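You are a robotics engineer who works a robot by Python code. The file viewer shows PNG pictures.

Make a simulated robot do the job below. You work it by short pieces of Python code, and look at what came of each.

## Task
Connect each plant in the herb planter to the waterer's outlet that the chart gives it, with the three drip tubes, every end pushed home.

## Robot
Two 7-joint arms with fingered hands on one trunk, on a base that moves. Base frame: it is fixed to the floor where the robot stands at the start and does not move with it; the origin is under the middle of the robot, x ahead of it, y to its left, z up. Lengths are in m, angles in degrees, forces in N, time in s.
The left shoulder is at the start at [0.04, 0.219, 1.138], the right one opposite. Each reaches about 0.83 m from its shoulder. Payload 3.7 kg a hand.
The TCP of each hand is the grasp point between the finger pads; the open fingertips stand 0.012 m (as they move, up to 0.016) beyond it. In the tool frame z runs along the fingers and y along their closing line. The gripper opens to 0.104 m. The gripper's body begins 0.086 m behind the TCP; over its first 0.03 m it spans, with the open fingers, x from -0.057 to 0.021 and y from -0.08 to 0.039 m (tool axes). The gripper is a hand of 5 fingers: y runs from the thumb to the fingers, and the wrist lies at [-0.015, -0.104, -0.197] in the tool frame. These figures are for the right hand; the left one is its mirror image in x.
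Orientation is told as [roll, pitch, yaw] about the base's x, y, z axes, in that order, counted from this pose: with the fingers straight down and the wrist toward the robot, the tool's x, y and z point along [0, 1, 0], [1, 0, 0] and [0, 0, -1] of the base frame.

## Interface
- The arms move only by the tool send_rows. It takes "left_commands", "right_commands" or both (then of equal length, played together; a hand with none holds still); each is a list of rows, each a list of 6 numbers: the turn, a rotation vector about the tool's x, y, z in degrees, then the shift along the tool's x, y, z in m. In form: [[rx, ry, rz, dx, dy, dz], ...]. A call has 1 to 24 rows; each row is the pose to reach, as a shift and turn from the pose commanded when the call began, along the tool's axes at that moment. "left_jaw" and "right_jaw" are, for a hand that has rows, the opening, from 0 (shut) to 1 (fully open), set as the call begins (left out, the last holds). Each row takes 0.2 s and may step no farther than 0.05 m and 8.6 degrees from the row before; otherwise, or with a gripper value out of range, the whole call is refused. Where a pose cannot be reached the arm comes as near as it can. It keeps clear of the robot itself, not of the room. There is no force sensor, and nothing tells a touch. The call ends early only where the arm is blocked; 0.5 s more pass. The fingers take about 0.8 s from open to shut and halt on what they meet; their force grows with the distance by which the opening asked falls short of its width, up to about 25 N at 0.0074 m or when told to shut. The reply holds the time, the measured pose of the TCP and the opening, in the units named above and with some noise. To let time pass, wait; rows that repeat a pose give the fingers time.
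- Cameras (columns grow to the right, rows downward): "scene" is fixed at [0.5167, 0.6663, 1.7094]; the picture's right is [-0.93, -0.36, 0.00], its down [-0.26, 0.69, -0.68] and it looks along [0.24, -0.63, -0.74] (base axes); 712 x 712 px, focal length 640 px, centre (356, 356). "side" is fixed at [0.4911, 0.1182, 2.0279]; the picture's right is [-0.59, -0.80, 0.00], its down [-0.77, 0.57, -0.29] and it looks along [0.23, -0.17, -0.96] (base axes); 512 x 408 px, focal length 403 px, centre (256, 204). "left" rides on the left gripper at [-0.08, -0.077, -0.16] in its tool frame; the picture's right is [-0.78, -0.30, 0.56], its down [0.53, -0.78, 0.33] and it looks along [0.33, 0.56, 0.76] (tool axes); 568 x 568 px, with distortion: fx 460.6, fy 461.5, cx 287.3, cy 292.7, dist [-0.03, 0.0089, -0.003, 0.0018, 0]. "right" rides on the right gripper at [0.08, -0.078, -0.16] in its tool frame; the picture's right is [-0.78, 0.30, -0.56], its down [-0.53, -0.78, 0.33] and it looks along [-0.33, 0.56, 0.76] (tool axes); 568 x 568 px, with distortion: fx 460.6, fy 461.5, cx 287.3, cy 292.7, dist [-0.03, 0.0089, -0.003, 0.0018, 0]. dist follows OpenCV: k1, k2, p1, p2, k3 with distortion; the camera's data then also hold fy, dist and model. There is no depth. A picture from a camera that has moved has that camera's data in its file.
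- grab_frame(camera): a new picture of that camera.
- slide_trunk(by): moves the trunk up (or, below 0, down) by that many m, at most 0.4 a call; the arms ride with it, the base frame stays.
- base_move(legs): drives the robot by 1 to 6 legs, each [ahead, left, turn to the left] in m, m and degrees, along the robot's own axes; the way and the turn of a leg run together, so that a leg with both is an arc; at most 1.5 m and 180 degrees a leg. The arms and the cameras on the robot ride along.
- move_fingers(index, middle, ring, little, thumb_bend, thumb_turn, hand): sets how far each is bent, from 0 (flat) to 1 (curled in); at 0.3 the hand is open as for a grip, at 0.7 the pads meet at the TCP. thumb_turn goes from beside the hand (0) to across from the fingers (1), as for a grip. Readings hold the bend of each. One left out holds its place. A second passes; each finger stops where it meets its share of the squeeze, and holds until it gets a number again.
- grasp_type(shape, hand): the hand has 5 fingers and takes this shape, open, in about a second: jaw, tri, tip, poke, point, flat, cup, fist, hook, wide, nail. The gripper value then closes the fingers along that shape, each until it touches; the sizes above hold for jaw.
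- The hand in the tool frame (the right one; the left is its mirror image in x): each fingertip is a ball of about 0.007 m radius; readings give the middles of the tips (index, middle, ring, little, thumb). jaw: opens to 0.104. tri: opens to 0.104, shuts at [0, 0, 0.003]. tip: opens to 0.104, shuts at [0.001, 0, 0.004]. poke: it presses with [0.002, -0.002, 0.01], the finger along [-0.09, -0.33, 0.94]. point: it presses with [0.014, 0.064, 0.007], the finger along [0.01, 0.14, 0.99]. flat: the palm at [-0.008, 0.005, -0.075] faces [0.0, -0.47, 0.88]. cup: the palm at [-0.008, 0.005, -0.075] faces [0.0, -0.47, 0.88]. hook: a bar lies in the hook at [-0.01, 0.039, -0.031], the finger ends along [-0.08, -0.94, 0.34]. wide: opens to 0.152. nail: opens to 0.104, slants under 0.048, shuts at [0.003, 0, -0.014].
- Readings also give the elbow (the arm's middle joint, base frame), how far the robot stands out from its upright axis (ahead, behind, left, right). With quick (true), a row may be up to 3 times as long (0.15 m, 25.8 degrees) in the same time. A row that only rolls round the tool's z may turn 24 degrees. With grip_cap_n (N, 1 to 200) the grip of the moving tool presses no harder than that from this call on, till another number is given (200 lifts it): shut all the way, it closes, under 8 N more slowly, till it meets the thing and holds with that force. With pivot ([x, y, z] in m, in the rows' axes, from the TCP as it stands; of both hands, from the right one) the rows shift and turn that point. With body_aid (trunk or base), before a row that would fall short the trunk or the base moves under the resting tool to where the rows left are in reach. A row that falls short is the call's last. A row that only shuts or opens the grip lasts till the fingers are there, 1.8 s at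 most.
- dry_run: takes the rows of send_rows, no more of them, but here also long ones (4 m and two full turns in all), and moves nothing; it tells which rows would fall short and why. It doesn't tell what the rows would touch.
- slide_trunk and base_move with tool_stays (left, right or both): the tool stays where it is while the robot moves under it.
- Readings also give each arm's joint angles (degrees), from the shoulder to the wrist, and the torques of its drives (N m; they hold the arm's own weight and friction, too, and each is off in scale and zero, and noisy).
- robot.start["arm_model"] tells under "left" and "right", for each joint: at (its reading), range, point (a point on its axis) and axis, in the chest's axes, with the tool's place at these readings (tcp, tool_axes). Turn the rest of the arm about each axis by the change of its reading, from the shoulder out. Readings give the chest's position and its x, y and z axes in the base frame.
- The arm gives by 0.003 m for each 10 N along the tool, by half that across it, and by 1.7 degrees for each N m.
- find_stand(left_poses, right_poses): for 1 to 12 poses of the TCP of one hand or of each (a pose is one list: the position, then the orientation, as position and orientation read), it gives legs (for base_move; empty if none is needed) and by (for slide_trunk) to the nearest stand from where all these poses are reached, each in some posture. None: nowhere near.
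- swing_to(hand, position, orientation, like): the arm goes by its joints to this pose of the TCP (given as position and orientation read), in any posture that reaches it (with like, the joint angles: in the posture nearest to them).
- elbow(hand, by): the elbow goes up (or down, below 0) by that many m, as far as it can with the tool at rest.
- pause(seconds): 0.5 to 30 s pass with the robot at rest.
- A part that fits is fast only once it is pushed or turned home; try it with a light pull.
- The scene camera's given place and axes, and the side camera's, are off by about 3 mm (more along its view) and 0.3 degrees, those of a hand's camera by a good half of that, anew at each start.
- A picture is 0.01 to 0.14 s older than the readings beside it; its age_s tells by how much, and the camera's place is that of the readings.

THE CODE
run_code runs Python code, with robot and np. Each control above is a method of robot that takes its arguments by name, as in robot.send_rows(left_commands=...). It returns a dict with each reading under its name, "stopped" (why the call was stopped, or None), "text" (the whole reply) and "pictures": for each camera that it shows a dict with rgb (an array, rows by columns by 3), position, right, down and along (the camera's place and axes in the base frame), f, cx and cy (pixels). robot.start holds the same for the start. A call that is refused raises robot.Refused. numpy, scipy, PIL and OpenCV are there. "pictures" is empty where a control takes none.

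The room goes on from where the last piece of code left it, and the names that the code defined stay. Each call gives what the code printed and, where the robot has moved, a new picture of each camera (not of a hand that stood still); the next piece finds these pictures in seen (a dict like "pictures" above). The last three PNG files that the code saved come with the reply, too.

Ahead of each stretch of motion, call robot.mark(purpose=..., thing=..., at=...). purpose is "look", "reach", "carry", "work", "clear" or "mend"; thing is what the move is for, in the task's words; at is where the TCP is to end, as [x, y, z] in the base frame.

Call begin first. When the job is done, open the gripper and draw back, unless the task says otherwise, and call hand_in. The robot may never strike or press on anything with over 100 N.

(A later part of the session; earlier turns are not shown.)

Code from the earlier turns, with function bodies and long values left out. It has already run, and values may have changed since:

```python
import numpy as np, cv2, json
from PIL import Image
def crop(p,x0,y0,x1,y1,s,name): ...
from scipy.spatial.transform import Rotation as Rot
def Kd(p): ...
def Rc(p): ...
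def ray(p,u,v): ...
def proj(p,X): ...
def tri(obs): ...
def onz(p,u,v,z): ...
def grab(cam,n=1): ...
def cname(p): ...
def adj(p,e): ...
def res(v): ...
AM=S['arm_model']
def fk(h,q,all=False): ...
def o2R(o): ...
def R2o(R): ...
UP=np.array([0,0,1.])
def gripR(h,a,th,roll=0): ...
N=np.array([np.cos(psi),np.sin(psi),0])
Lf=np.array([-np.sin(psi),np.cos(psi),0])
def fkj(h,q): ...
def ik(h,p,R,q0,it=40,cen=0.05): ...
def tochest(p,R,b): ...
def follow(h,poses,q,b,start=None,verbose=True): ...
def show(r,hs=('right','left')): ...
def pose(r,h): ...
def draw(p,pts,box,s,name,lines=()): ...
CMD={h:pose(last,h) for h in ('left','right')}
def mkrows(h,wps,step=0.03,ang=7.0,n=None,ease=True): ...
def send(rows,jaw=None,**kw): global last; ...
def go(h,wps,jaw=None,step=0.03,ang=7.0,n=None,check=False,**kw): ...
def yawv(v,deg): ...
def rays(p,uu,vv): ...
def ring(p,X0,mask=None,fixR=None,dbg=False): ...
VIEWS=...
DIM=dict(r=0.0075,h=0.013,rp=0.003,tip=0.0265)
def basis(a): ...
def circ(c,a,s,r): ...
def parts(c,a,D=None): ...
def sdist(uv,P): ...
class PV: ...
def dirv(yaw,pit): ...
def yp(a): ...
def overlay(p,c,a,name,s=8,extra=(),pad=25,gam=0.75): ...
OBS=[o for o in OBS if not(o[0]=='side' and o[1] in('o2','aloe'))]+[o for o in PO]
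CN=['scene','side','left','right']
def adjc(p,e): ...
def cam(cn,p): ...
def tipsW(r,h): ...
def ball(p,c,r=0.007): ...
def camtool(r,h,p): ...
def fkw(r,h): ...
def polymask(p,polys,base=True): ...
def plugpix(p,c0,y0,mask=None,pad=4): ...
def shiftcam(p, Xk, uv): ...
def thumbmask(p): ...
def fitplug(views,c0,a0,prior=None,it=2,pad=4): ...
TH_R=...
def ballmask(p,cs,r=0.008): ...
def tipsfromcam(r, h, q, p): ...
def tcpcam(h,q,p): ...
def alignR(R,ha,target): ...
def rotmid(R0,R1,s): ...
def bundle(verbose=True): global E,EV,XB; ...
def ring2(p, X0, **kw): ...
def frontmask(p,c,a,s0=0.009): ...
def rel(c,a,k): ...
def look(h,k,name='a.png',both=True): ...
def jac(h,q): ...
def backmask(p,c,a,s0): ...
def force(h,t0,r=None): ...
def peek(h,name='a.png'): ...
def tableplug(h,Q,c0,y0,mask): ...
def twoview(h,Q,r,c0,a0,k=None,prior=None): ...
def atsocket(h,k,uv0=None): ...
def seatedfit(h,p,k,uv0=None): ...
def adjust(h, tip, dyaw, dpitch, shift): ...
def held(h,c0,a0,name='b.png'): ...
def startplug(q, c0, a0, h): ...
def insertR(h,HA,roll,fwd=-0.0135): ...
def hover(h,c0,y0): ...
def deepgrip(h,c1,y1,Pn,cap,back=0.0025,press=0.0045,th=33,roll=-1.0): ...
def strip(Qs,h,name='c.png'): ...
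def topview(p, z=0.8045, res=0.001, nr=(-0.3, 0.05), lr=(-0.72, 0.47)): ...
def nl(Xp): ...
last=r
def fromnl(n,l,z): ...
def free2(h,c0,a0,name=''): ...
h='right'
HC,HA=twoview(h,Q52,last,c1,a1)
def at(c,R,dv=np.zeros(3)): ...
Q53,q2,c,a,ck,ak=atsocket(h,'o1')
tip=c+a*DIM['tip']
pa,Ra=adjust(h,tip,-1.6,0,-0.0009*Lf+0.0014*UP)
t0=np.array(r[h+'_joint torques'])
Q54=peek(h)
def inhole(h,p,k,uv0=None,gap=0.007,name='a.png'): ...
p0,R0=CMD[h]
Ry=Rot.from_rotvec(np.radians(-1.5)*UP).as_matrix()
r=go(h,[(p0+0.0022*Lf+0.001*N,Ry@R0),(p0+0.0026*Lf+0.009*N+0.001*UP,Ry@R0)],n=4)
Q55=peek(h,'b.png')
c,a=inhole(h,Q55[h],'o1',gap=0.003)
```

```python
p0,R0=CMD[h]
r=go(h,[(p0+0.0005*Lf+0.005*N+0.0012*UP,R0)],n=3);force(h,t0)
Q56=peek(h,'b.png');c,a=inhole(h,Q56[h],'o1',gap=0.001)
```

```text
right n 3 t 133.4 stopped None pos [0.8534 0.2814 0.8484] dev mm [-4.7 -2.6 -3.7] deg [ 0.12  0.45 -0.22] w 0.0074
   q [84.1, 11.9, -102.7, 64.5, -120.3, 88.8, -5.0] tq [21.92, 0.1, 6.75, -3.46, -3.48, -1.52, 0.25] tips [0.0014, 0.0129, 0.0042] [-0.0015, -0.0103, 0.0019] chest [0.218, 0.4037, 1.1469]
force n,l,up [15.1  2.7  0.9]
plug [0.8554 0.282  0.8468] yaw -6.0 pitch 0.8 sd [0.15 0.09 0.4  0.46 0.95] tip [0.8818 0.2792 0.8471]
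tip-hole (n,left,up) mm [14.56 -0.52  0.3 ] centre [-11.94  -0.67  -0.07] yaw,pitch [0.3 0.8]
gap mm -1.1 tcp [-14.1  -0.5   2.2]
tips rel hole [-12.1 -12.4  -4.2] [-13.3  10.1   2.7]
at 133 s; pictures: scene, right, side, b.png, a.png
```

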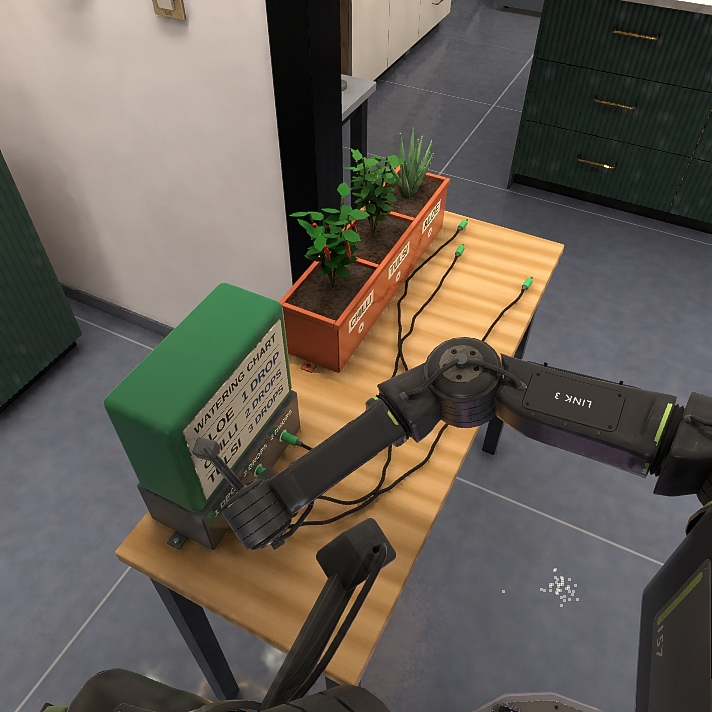

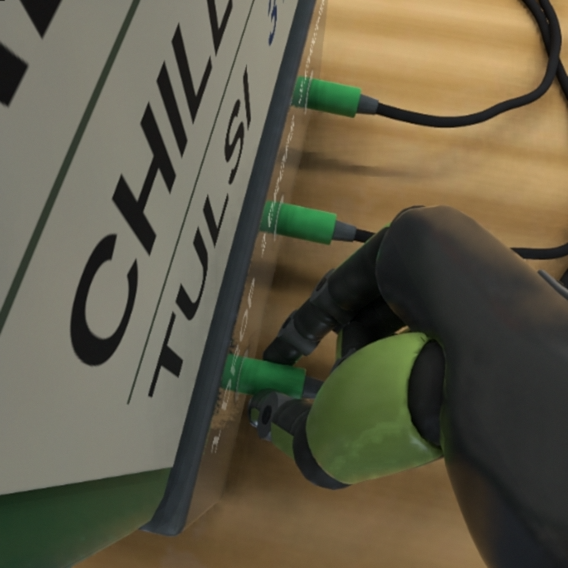

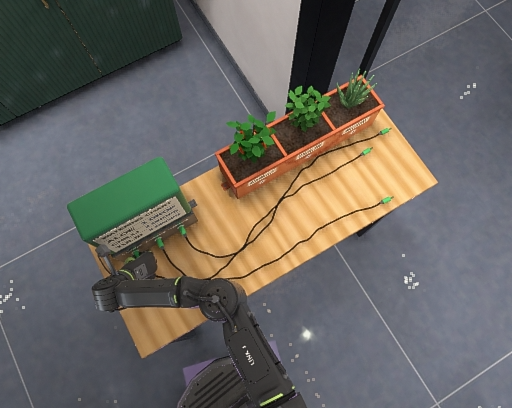

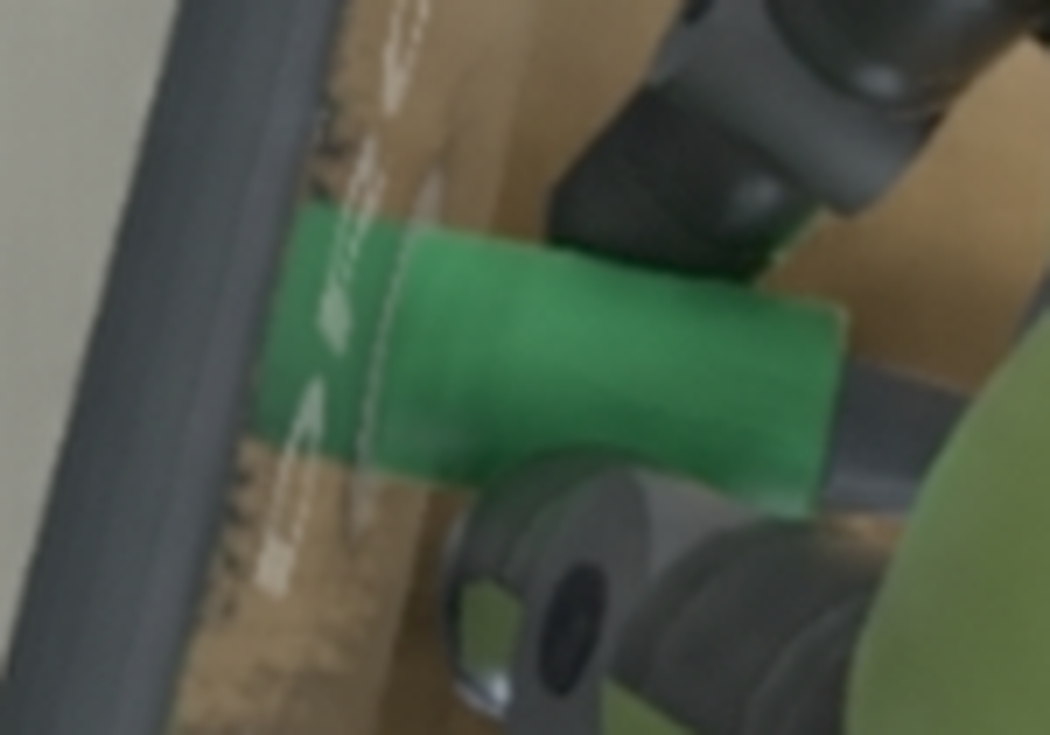

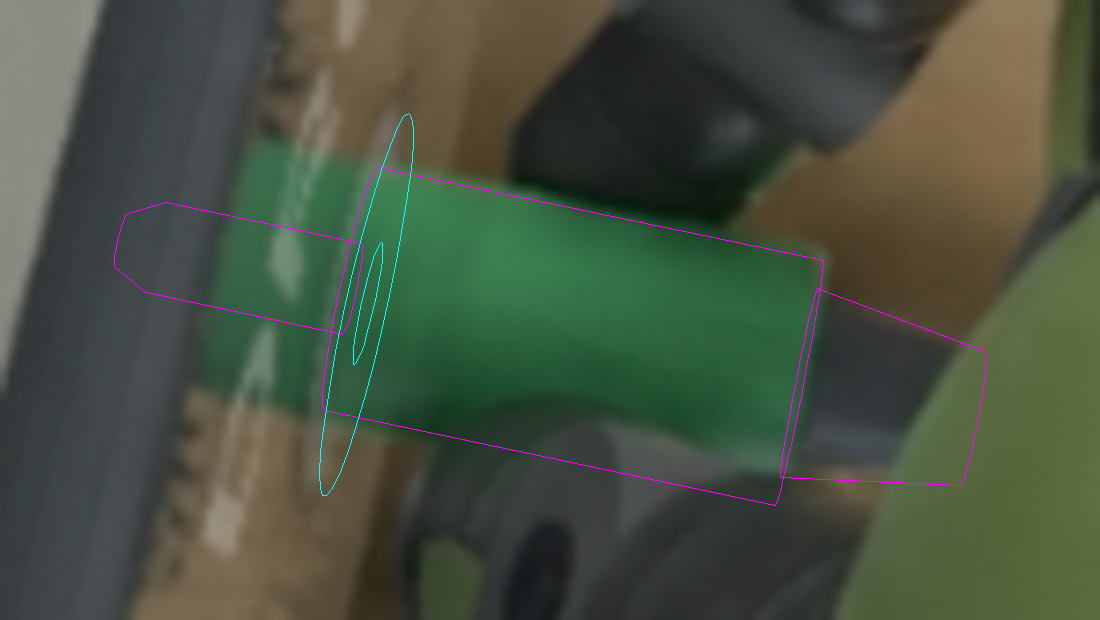

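```python
p0,R0=CMD[h]
r=go(h,[(p0+0.002*N+0.0004*UP,R0)],n=2);force(h,t0);Qa=grab(h,3)
p0,R0=CMD[h]
r=go(h,[(p0-0.0140*N-0.003*UP-0.0012*Lf,R0)],n=4);force(h,t0)
Q57=peek(h,'b.png');strip([Qa,Q57[h]],h)
```

```text
right n 2 t 134.1 stopped None pos [0.8539 0.2816 0.8486] dev mm [-6.2 -2.2 -3.9] deg [ 0.02  0.47 -0.22] w 0.0076
   q [84.1, 11.7, -102.7, 64.1, -120.1, 88.7, -5.3] tq [23.36, 0.27, 6.93, -3.75, -3.9, -1.7, 0.32] tips [0.0014, 0.0129, 0.0042] [-0.002, -0.0109, 0.0011] chest [0.2177, 0.4038, 1.1469]
force n,l,up [16.8  2.9  2.2]
right n 4 t 135.2 stopped None pos [0.8507 0.282  0.8465] dev mm [ 4.7 -2.2 -3. ] deg [ 0.2  -0.56  0.  ] w 0.0077
   q [84.4, 13.2, -102.9, 68.1, -121.2, 89.2, -2.6] tq [15.77, -0.88, 4.78, 1.39, 0.51, 1.25, -0.12] tips [0.001, 0.0113, 0.0043] [0.0003, -0.0127, 0.0025] chest [0.2247, 0.4036, 1.1455]
force n,l,up [-8.9 -0.4  1.9]
at 135 s; pictures: scene, side, b.png, c.png
```

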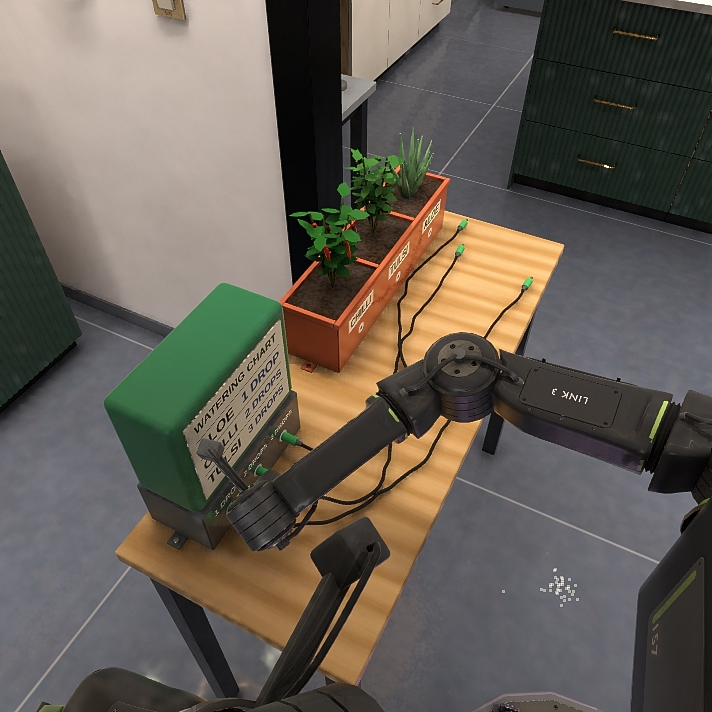

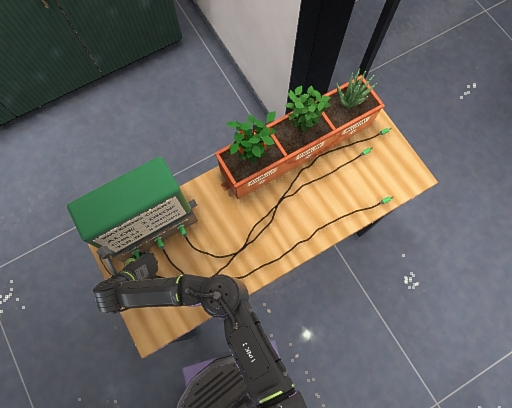

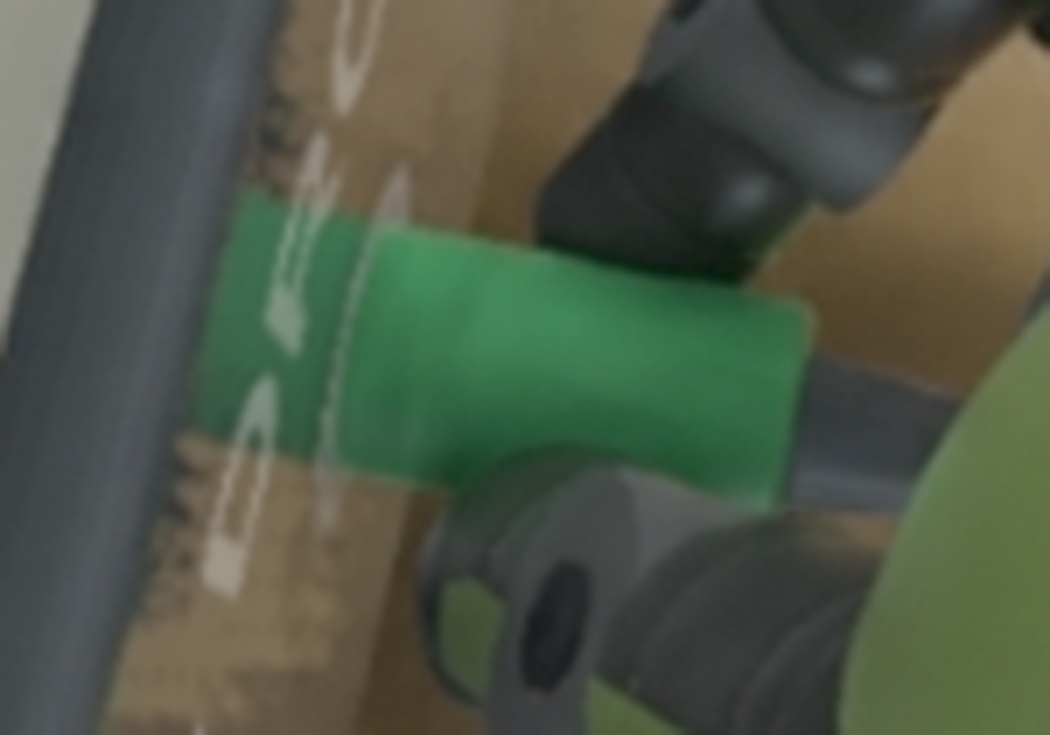

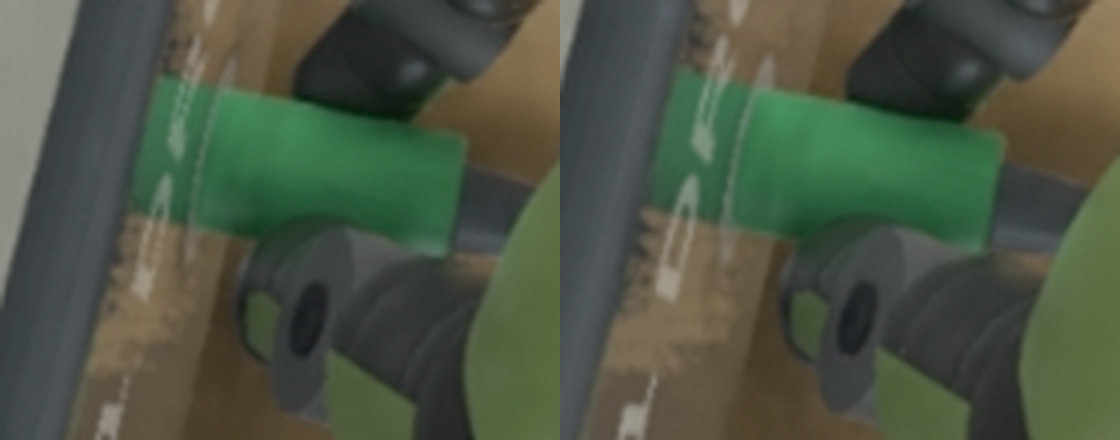

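```python
S=robot.start
print({k:S[k] for k in ['right_position','right_orientation','right_joint angles','left_position','left_orientation','left_joint angles','chest position']})
print({k:last[k] for k in last if 'left' in k or 'robot' in k or 'chest' in k})
print(fk('right',last['right_joint angles'])[0], np.array(last['right_position'])-last['chest position'])
print(AM['left']['range'],AM['right']['range'])
```

```text
{'right_position': [0.4484, -0.2019, 1.2696], 'right_orientation': [-0.1, 0.1, 0.0], 'right_joint angles': [143.5, 43.9, -98.5, 93.4, -78.0, 92.3, -131.1], 'left_position': [0.4317, 0.222, 1.2669], 'left_orientation': [-0.1, 0.0, -0.1], 'left_joint angles': [123.8, 46.5, -68.8, 97.0, 90.2, -109.0, 50.2], 'chest position': [0.001, 0.0001, 1.1372]}
{'left_position': [0.6494, 0.6323, 1.2655], 'left_orientation': [-0.2, 0.2, 0.8], 'left_grip_width': 0.1036, 'left_shape': 'jaw', 'left_bend': [0.3, 0.3, 0.3, 0.3, 0.3, 0.97], 'left_fingertips': [[-0.0058, 0.0582, 0.003], [0.0114, 0.0588, 0.004], [0.0285, 0.0597, -0.0004], [0.0423, 0.0567, -0.0195], [0.0008, -0.0592, 0.0017]], 'left_joint angles': [123.0, 47.5, -68.8, 99.2, 90.2, -108.4, 51.3], 'left_joint torques': [11.96, -3.02, 4.11, -2.46, -0.55, 0.48, 0.11], 'left_elbow': [0.4415, 0.8455, 1.2788], 'trunk travel left (down, up)': [-0.384, 0.087], 'robot x, y, heading': [0.2235, 0.4042, 0.7], 'chest position': [0.2247, 0.4036, 1.1455], 'chest axes': [[0.9999, 0.0141, -0.0042], [-0.0141, 0.9999, -0.0007], [0.0042, 0.0007, 1.0]]}
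[ 0.625  -0.1303 -0.2947] [ 0.626  -0.1216 -0.299 ]
[[-66.0, 170.0], [-23.0, 147.0], [-147.0, 147.0], [2.0, 144.0], [-164.0, 164.0], [-115.0, 115.0], [-172.0, 172.0]] [[-66.0, 170.0], [-23.0, 147.0], [-147.0, 147.0], [2.0, 144.0], [-164.0, 164.0], [-115.0, 115.0], [-172.0, 172.0]]
at 135 s; pictures: none, as the robot has not moved
```

```python
p0,R0=CMD['right'];b=(0.2235,0.4042,0.7,1.143)
for yaw,dy in [(0,-0.25),(20,-0.25),(20,-0.32),(40,-0.3)]:
    Rr=Rot.from_euler('z',yaw,degrees=True).as_matrix()@R0
    print(yaw,dy);follow('right',[('up',p0+0.06*UP-0.03*N,R0),('rest',np.array([0.2235+0.44,0.4042+dy,1.06]),Rr)],last['right_joint angles'],b)
Qs={k:grab(k,6) for k in ['scene','side']}
ims=[topview(cam(k,Qs[k]))[0] for k in ['side','scene']]
Image.fromarray(np.vstack(ims)).save('a.png')
crop(Qs['scene'],290,110,570,390,3.8,'b.png');crop(Qs['side'],200,60,440,240,4.5,'c.png')
```

```text
0 -0.25
   up [  96.   16. -109.   81. -110.   92.    3.] err 0.0000 elbow [ 0.35 -0.29  0.03] wrist [ 0.5  -0.04 -0.05]
   rest [ 127.   48. -111.  124.  -93.  104.    5.] err 0.0000 elbow [ 0.22 -0.44  0.13] wrist [ 0.34 -0.18  0.1 ]
20 -0.25
   up [  96.   16. -109.   81. -110.   92.    3.] err 0.0000 elbow [ 0.35 -0.29  0.03] wrist [ 0.5  -0.04 -0.05]
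   rest [ 124.   58. -107.  129. -101.   98.  -17.] err 0.0000 elbow [ 0.19 -0.48  0.1 ] wrist [ 0.32 -0.21  0.1 ]
20 -0.32
   up [  96.   16. -109.   81. -110.   92.    3.] err 0.0000 elbow [ 0.35 -0.29  0.03] wrist [ 0.5  -0.04 -0.05]
   rest [ 123.   71. -105.  128. -106.   98.  -31.] err 0.0000 elbow [ 0.14 -0.51  0.06] wrist [ 0.32 -0.28  0.1 ]
40 -0.3
   up [  96.   16. -109.   81. -110.   92.    3.] err 0.0000 elbow [ 0.35 -0.29  0.03] wrist [ 0.5  -0.04 -0.05]
   rest [ 120.   76. -101.  128. -105.   88.  -53.] err 0.0000 elbow [ 0.12 -0.52  0.04] wrist [ 0.31 -0.31  0.1 ]
at 135 s; pictures: a.png, b.png, c.png
```

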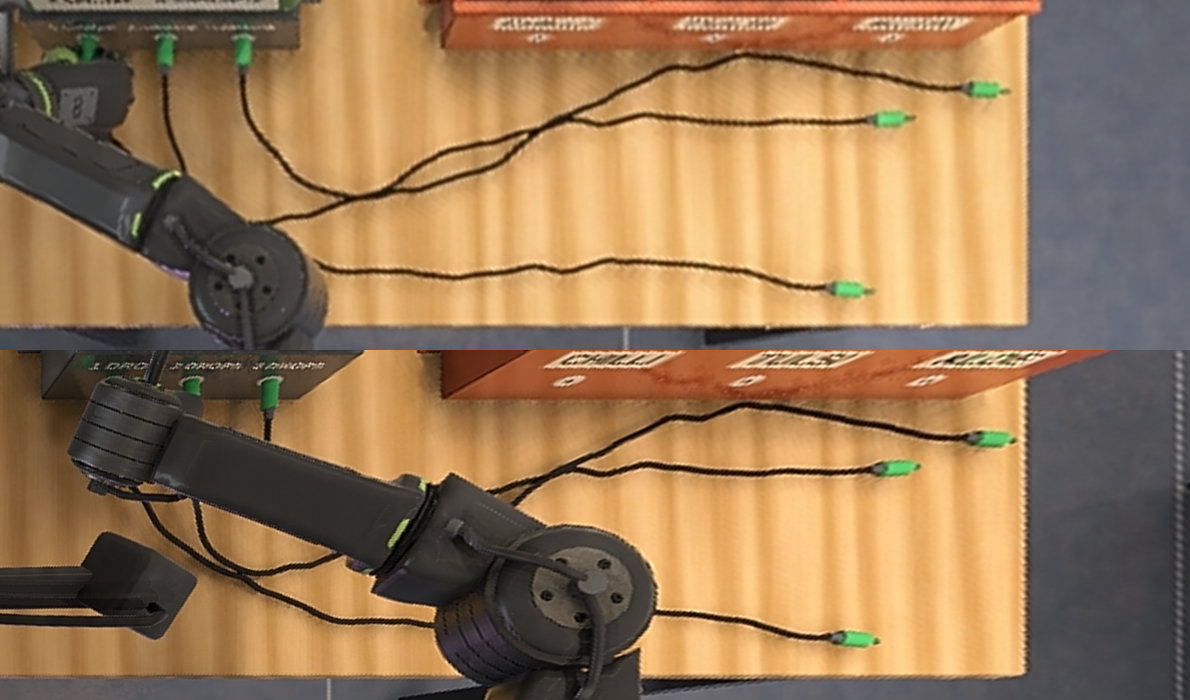

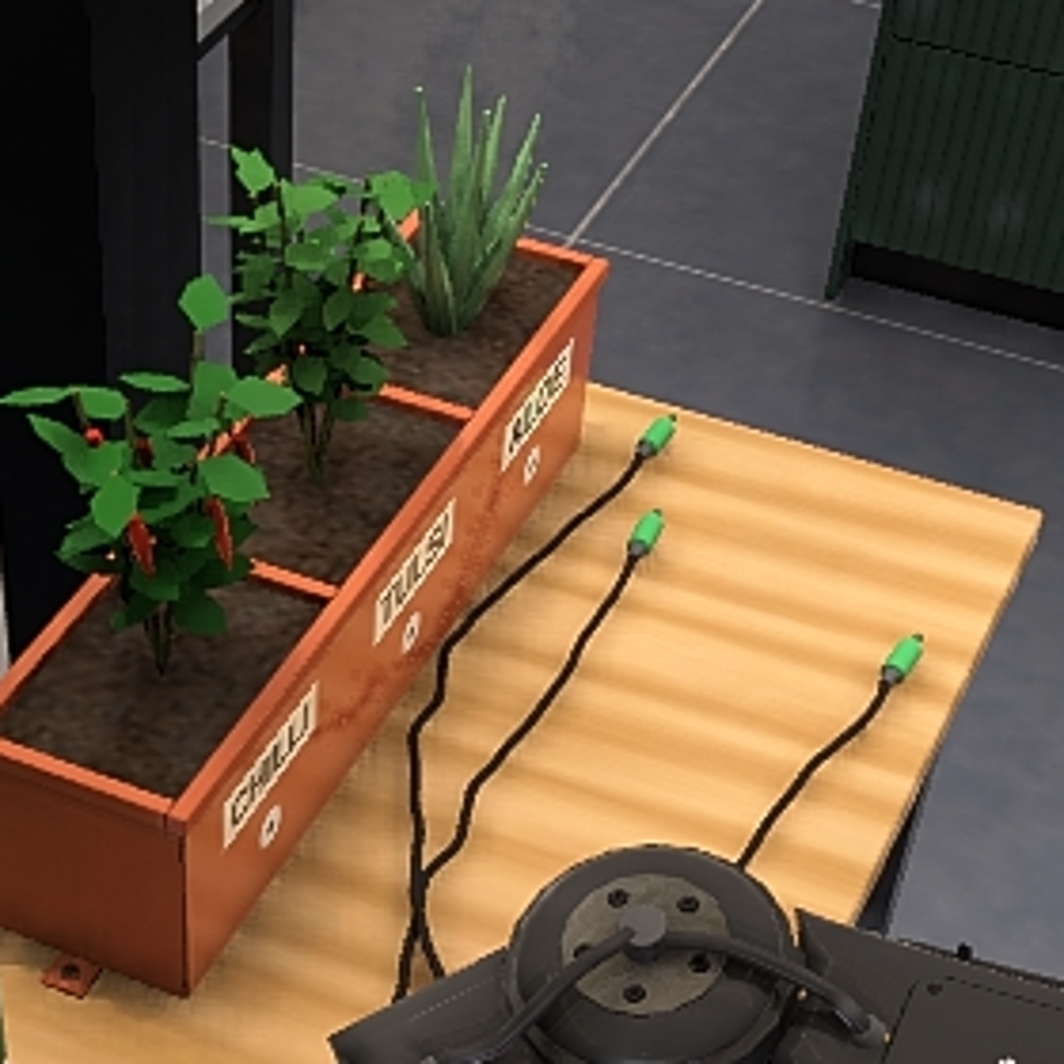

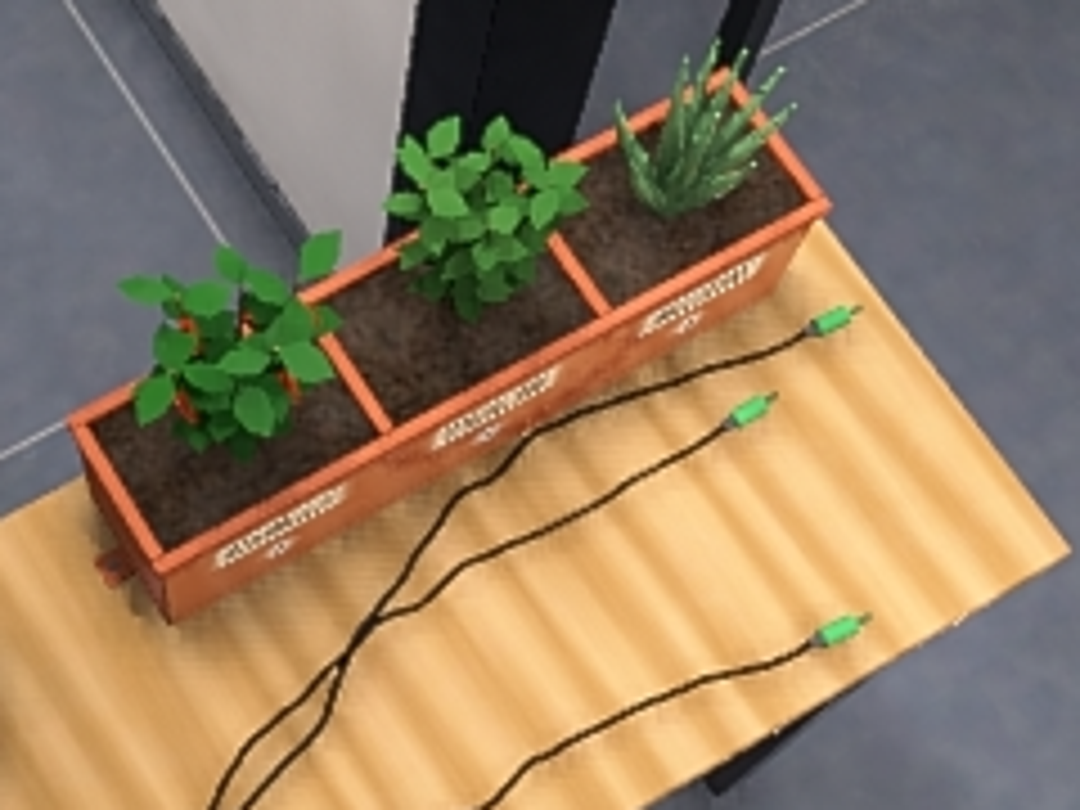

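```python
qs,qd=cam('scene',Qs['scene']),cam('side',Qs['side'])
PL={}
for k,(n_,l_0) in {'A':(-0.039,-0.514),'B':(-0.069,-0.419),'C':(-0.240,-0.378)}.items():
    c0=fromnl(n_,l_0,0.809)
    c,a=fitplug([(qs,None,1),(qd,None,1)],c0,dirv(-97,0),prior=lambda c,a:yp(a)[1]/0.3,it=3);PL[k]=(c,a);print(k,nl(c))
for s_,d_ in [((268,497),(268,436)),((300,398),(332,375)),((545,168),(795,107)),((435,190),(588,172))]:
    X,e=tri([(qs,290+s_[0]/3.8,110+s_[1]/3.8),(qd,200+d_[0]/4.5,60+d_[1]/4.5)]);print(nl(X),X[2],e)
HCr,HAr=HC.copy(),HA.copy()
HCl,HAl=HCr*[-1,1,1],HAr*[-1,1,1]
HC=HCl;RIl=insertR('left',HAl,-16);HC=HCr
def poses_for(k,s):
    c,a=PL[k];Rp=gripR('left',dirv(yp(a)[0],0),33,0)
    return [('pick'+k,c,Rp),('ins'+s,XB[s]-0.016*N,RIl)]
allp=poses_for('B','chilli')+poses_for('A','tulsi')+poses_for('C','aloe')
for bb in [(0.11,-0.5,0.7),(0.11,-0.62,0.7),(0.11,-0.4,-15),(0.13,-0.55,-20),(0.13,-0.55,15)]:
    print(bb);follow('left',allp,last['left_joint angles'],(*bb,1.14))
```

```text
plug [ 0.7307 -0.5936  0.8085] yaw -99.6 pitch -0.0 sd [0.39 1.46 1.35 1.12 0.3 ] tip [ 0.7263 -0.6198  0.8085]
A [-0.0399 -0.5099]
plug [ 0.7115 -0.4958  0.8093] yaw -93.0 pitch 0.0 sd [0.35 1.4  1.36 0.94 0.3 ] tip [ 0.7101 -0.5223  0.8093]
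B [-0.0697 -0.4148]
plug [ 0.5476 -0.4368  0.8091] yaw -101.3 pitch -0.0 sd [0.22 1.17 1.16 0.85 0.3 ] tip [ 0.5424 -0.4628  0.8091]
C [-0.2391 -0.3741]
[-0.0037 -0.0462] 1.063758722835709 [0.6, 0.6]
[ 0.0032 -0.0918] 1.0844540832869352 [0.1, 0.1]
[ 0.0442 -0.4783] 0.9913783646355099 [6.3, 6.3]
[ 0.0356 -0.2937] 1.07594041648401 [7.1, 7.1]
plug pitch by hand (np.float64(-6.299999999999999), np.float64(-0.7276479764761958)) cam fwd -0.013499969450647558
(0.11, -0.5, 0.7)
   pickB [ 67.  25. -86.  75.  55. -33.  69.] err 0.0000 elbow [ 0.31  0.34 -0.11] wrist [ 0.51  0.12 -0.17]
   inschilli [ 67.  31. -62.  55.  35. -74. 123.] err 0.0000 elbow [ 0.3   0.37 -0.1 ] wrist [ 0.58  0.29 -0.11]
   pickA [ 64.   6. -76.  55.  63. -36.  48.] err 0.0000 elbow [ 0.33  0.23 -0.13] wrist [ 0.54  0.04 -0.17]
   instulsi [ 61.  15. -55.  62.  20. -89. 134.] err 0.0000 elbow [ 0.32  0.28 -0.14] wrist [ 0.56  0.13 -0.11]
   pickC [ 45.  48. -70. 114.  44. -42.  67.] err 0.0000 elbow [ 0.2   0.44 -0.15] wrist [ 0.36  0.2  -0.17]
   insaloe [ 61. -11. -47.  46.   2. -93. 138.] err 0.0000 elbow [ 0.31  0.14 -0.14] wrist [ 0.54 -0.04 -0.11]
(0.11, -0.62, 0.7)
   pickB [ 66.  40. -83.  78.  75. -29.  46.] err 0.0000 elbow [ 0.27  0.41 -0.1 ] wrist [ 0.51  0.24 -0.17]
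   inschilli [ 71.  36. -67.  38.  48. -60. 107.] err 0.0000 elbow [ 0.29  0.39 -0.08] wrist [ 0.58  0.41 -0.11]
   pickA [ 64.  24. -77.  65.  75. -35.  37.] err 0.0000 elbow [ 0.31  0.33 -0.13] wrist [ 0.54  0.16 -0.17]
   instulsi [ 63.  30. -58.  65.  30. -81. 128.] err 0.0000 elbow [ 0.29  0.36 -0.12] wrist [ 0.56  0.25 -0.11]
   pickC [ 48.  66. -73. 111.  72. -28.  41.] err 0.0000 elbow [ 0.15  0.5  -0.09] wrist [ 0.36  0.32 -0.17]
   insaloe [ 58.   9. -50.  65.  13. -95. 135.] err 0.0000 elbow [ 0.31  0.25 -0.16] wrist [ 0.54  0.08 -0.11]
(0.11, -0.4, -15)
   pickB [ 65.  33. -85.  85.  37. -40.  94.] err 0.0000 elbow [ 0.29  0.38 -0.11] wrist [ 0.48  0.16 -0.17]
   inschilli [ 56.  48. -56.  79.  34. -87. 139.] err 0.0000 elbow [ 0.23  0.44 -0.11] wrist [ 0.51  0.34 -0.11]
   pickA [ 62.  14. -73.  62.  45. -39.  71.] err 0.0000 elbow [ 0.32  0.28 -0.14] wrist [ 0.53  0.08 -0.17]
   instulsi [  53.   22.  -44.   75.   13. -102.  141.] err 0.0000 elbow [ 0.29  0.32 -0.17] wrist [ 0.53  0.18 -0.11]
   pickC [ 33.  48. -59. 122.  24. -54.  85.] err 0.0000 elbow [ 0.17  0.44 -0.18] wrist [ 0.32  0.19 -0.17]
   insaloe [  57.   -9.  -35.   49.  -10. -100.  142.] err 0.0000 elbow [ 0.31  0.16 -0.15] wrist [ 0.56  0.01 -0.11]
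(0.13, -0.55, -20)
   pickB [ 61.  65. -87. 103.  38. -29.  93.] err 0.0000 elbow [ 0.17  0.5  -0.07] wrist [ 0.39  0.33 -0.17]
   inschilli [ 54.  76. -65.  82.  50. -67. 135.] err 0.0000 elbow [ 0.12  0.52 -0.05] wrist [ 0.4   0.52 -0.11]
   pickA [ 57.  48. -76.  92.  47. -35.  77.] err 0.0000 elbow [ 0.23  0.44 -0.12] wrist [ 0.46  0.26 -0.17]
   instulsi [ 44.  57. -46.  95.  33. -93. 146.] err 0.0000 elbow [ 0.18  0.48 -0.12] wrist [ 0.45  0.36 -0.11]
   pickC [ 11.  87. -52. 130.  12. -23. 107.] err 0.0000 elbow [ 0.06  0.54 -0.03] wrist [ 0.23  0.35 -0.17]
   insaloe [  43.   24.  -35.   90.    7. -111.  142.] err 0.0000 elbow [ 0.25  0.34 -0.2 ] wrist [ 0.49  0.19 -0.11]
(0.13, -0.55, 15)
   pickB [ 67.  13. -86.  66.  70. -32.  47.] err 0.0000 elbow [ 0.33  0.27 -0.12] wrist [ 0.51  0.05 -0.17]
   inschilli [ 75.  10. -68.  27.  41. -61. 108.] err 0.0000 elbow [ 0.35  0.25 -0.07] wrist [ 0.63  0.2  -0.11]
   pickA [ 65.  -6. -77.  44.  75. -36.  29.] err 0.0000 elbow [ 0.32  0.16 -0.13] wrist [ 0.52 -0.04 -0.17]
   instulsi [ 68.   2. -64.  49.  26. -80. 128.] err 0.0000 elbow [ 0.34  0.21 -0.11] wrist [ 0.57  0.04 -0.11]
   pickC [ 56.  41. -80. 106.  59. -37.  51.] err 0.0000 elbow [ 0.25  0.41 -0.14] wrist [ 0.39  0.16 -0.17]
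   insaloe [ 65. -20. -57.  38.  10. -85. 135.] err 0.0000 elbow [ 0.31  0.09 -0.11] wrist [ 0.51 -0.12 -0.11]
at 135 s; pictures: none, as the robot has not moved
```

```python
h='right';p0,R0=CMD[h]
Rr=Rot.from_euler('z',12,degrees=True).as_matrix()@R0;pr=np.array([0.2235+0.45,0.4042-0.26,1.04])
robot.mark(purpose='clear',thing='third drip tube, seated in outlet 1 DROP',at=[float(x) for x in pr])
rows1=np.array([np.r_[0,0,0,R0.T@v] for v in (0.003*N,0.003*N,0.001*N+0.008*UP)])
rows2=mkrows(h,[(p0+0.035*UP-0.008*N,R0),(p0+0.10*UP-0.06*N-0.05*Lf,rotmid(R0,Rr,0.3)),(pr,Rr)],step=0.036,ang=7)
rows2=np.array([q for q in rows2 if (R0@q[3:])[2]>0.015])
rows=np.r_[rows1,rows2];print(len(rows),np.linalg.norm(np.diff(rows[:,3:],axis=0),axis=1).round(3))
d=robot.dry_run(right_commands=rows.tolist());print(d['text'][:300])
r=send({h:rows},{h:0.32})
Q58={k:grab(k,4) for k in ['scene','side']}
crop(Q58['scene'],190,400,350,560,6.5,'a.png')
```

```text
14 [0.    0.008 0.01  0.029 0.03  0.032 0.031 0.03  0.03  0.03  0.031 0.031 0.014]
every row is in reach
right fingertips at the last pose, as now bent (base frame): [[0.676, 0.132, 1.032], [0.636, 0.131, 1.084], [0.618, 0.135, 1.081], [0.605, 0.137, 1.08], [0.674, 0.154, 1.04]]
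right n 14 t 138.6 stopped None pos [0.6726 0.139  1.0376] dev mm [-0.9 -5.2 -2.4] deg [ 0.32 -0.12 -0.29] w 0.0362
   q [110.0, 58.2, -96.5, 127.4, -107.1, 104.9, -10.2] tq [9.78, -2.77, 5.39, -1.61, -0.69, 0.35, 0.05] tips [0.0004, 0.0239, 0.0038] [-0.0003, -0.025, 0.0018] chest [0.2195, 0.4033, 1.1462]
at 139 s; pictures: scene, right, side, a.png
```

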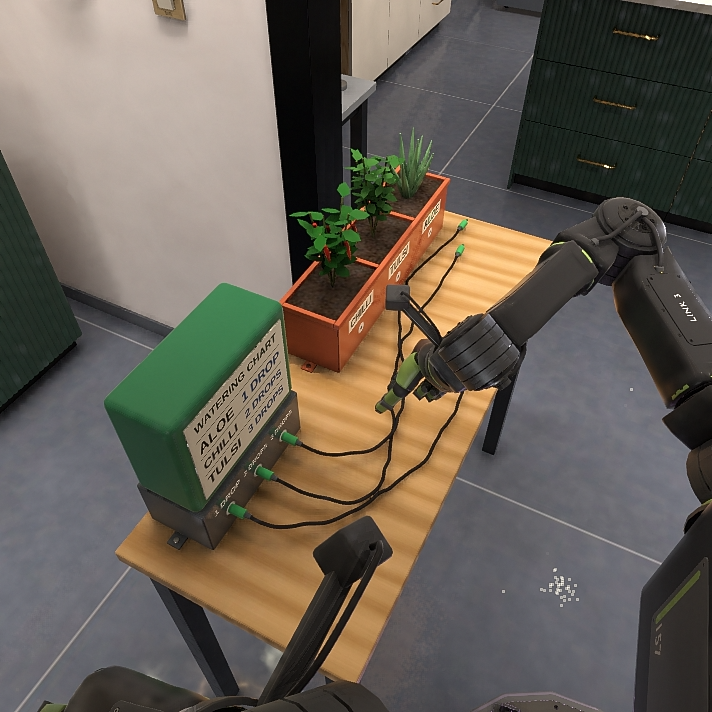

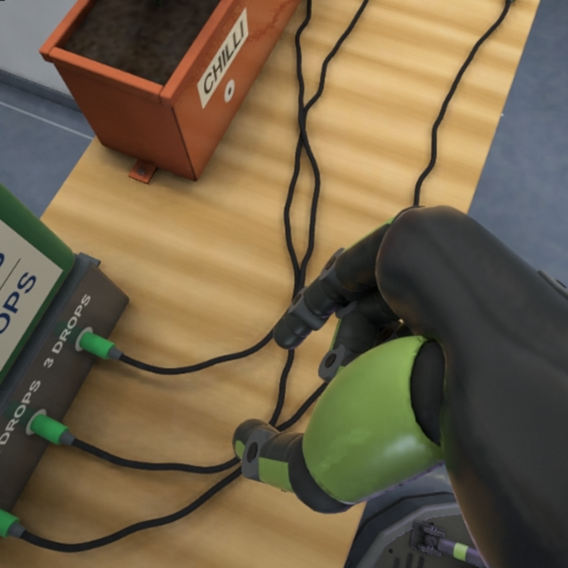

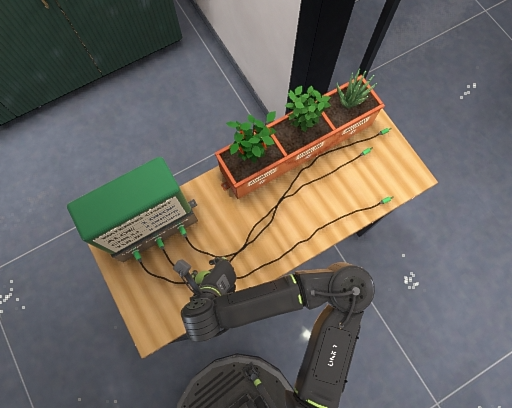

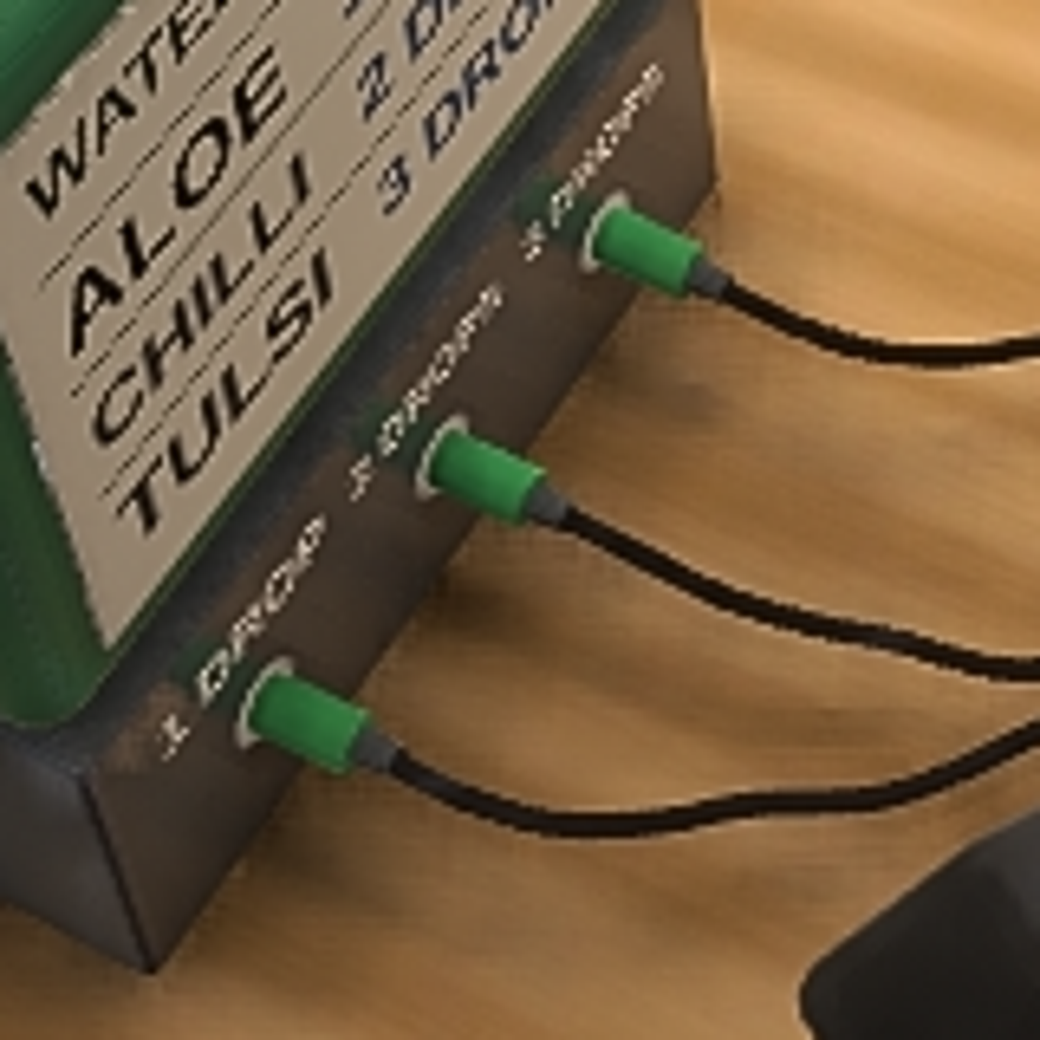

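```python
Q58['right']=grab('right',6)
crop(Q58['right'],240,0,380,180,6,'a.png');crop(Q58['right'],220,190,360,470,4,'b.png')
print(list(VIEWS.keys()),len(OBS),OBS[:3],CN)
print(last['robot x, y, heading'],{k:v for k,v in last.items() if 'stand' in k or 'out' in k})
```

```text
['scene', 'side', 'l0', 'r0', 'r1', 'r2', 'r3', 'r8', 'r5'] 44 [('scene', 'o1', array([230.7961, 508.0122])), ('scene', 'o2', array([258.1298, 470.227 ])), ('scene', 'o3', array([283.0965, 435.6634]))] ['scene', 'side', 'left', 'right']
[0.2232, 0.4042, 0.7] {"right joints allow a turn about the tool's z of": [210.0, -120.0], 'stands out': [0.508, 0.353, 0.515, 0.542]}
at 139 s; pictures: a.png, b.png
```

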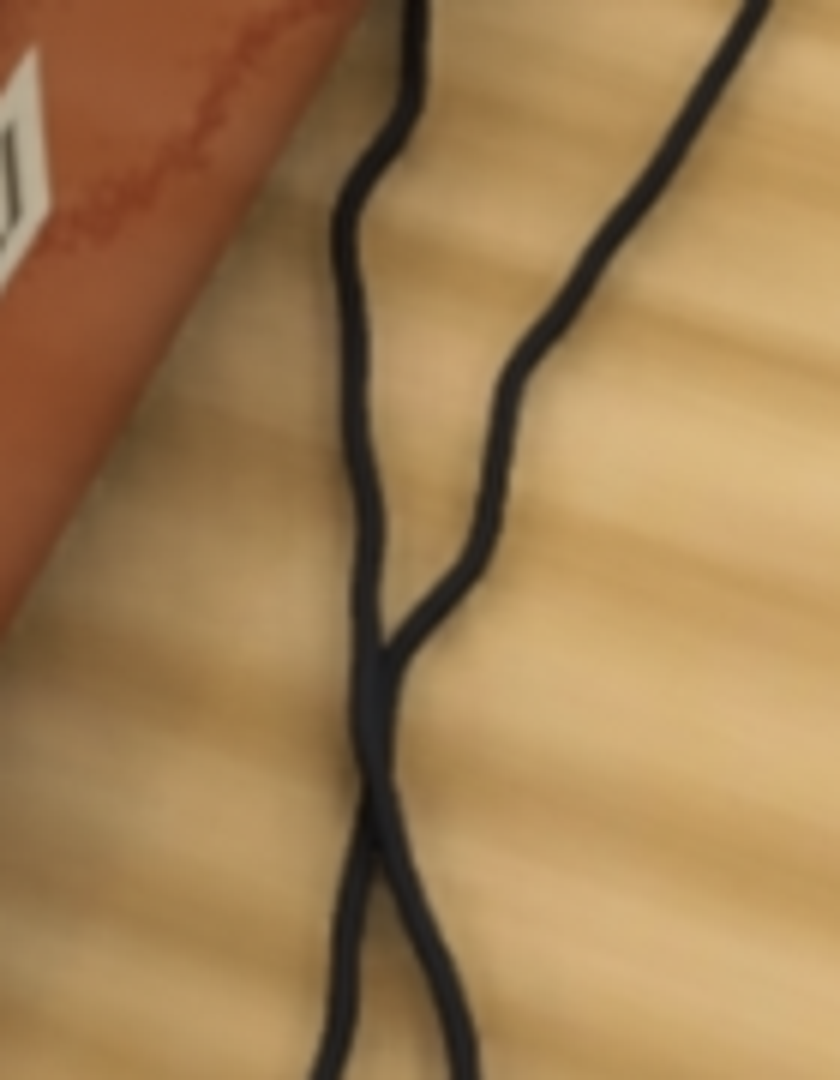

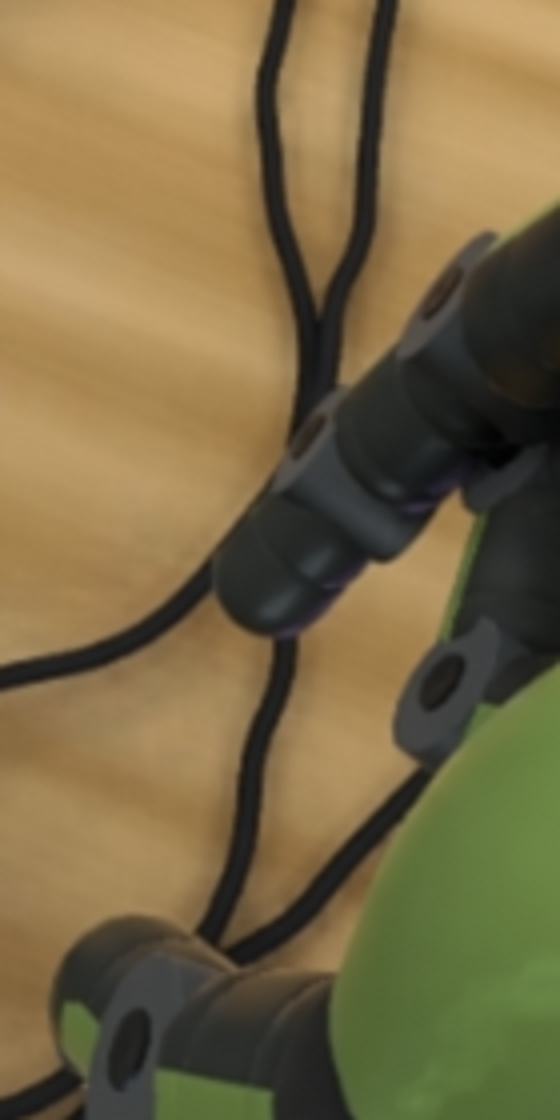

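```python
robot.mark(purpose='reach',thing='free end of the drip tube from outlet 2 DROPS',at=[float(x) for x in PL['B'][0]])
r=robot.base_move(legs=[[-0.110,-0.983,0]]);last=r;show(r)
r=robot.grasp_type(shape='tip',hand='left');last=r;show(r,('left',))
for hh in ('left','right'):CMD[hh]=pose(r,hh)
Q59={k:grab(k,5) for k in ['scene','side','left']}
```

```text
t 144.1 stopped None base [0.1236, -0.5412, 0.3] chest [0.1237, -0.5388, 1.1467]
right [0.5743, -0.8059, 1.038] [30.2, 16.2, -90.7] w 0.0362 tip q [109.9, 58.3, -96.4, 127.4, -107.1, 104.7, -10.7]
   tips [[0.0004, 0.0239, 0.0038], [-0.0089, -0.0043, -0.0486], [-0.025, -0.0077, -0.0564], [-0.036, -0.0088, -0.0626], [-0.0003, -0.025, 0.0018]] bend [0.56, 0.93, 0.95, 0.96, 0.55, 1.0]
   tq [9.98, -1.67, 5.44, -1.43, -0.77, 0.32, 0.02]
left [0.5514, -0.3139, 1.2658] [-0.2, 0.2, 0.6] w 0.1036 jaw q [122.8, 47.4, -68.9, 98.9, 90.0, -108.2, 51.1]
   tips [[-0.0058, 0.0582, 0.003], [0.0114, 0.0588, 0.004], [0.0285, 0.0597, -0.0004], [0.0423, 0.0567, -0.0195], [0.0008, -0.0592, 0.0017]] bend [0.3, 0.3, 0.3, 0.3, 0.3, 0.97]
   tq [11.96, -4.09, 4.06, -2.28, -0.46, 0.52, 0.08]
t 144.9 stopped None base [0.1237, -0.5413, 0.3] chest [0.1228, -0.5412, 1.1472]
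left [0.5513, -0.3165, 1.2661] [-0.1, 0.2, 0.6] w 0.0977 tip q [122.8, 47.4, -68.9, 98.9, 90.0, -108.2, 51.1]
   tips [[-0.0002, 0.0582, 0.0026], [0.0093, -0.0031, -0.046], [0.0251, -0.0069, -0.0531], [0.0361, -0.0089, -0.0559], [0.0008, -0.0592, 0.0017]] bend [0.31, 0.92, 0.94, 0.92, 0.33, 0.97]
   tq [11.44, -3.56, 3.94, -2.49, -0.65, 0.54, 0.07]
at 146 s; pictures: scene, right, left, side
```

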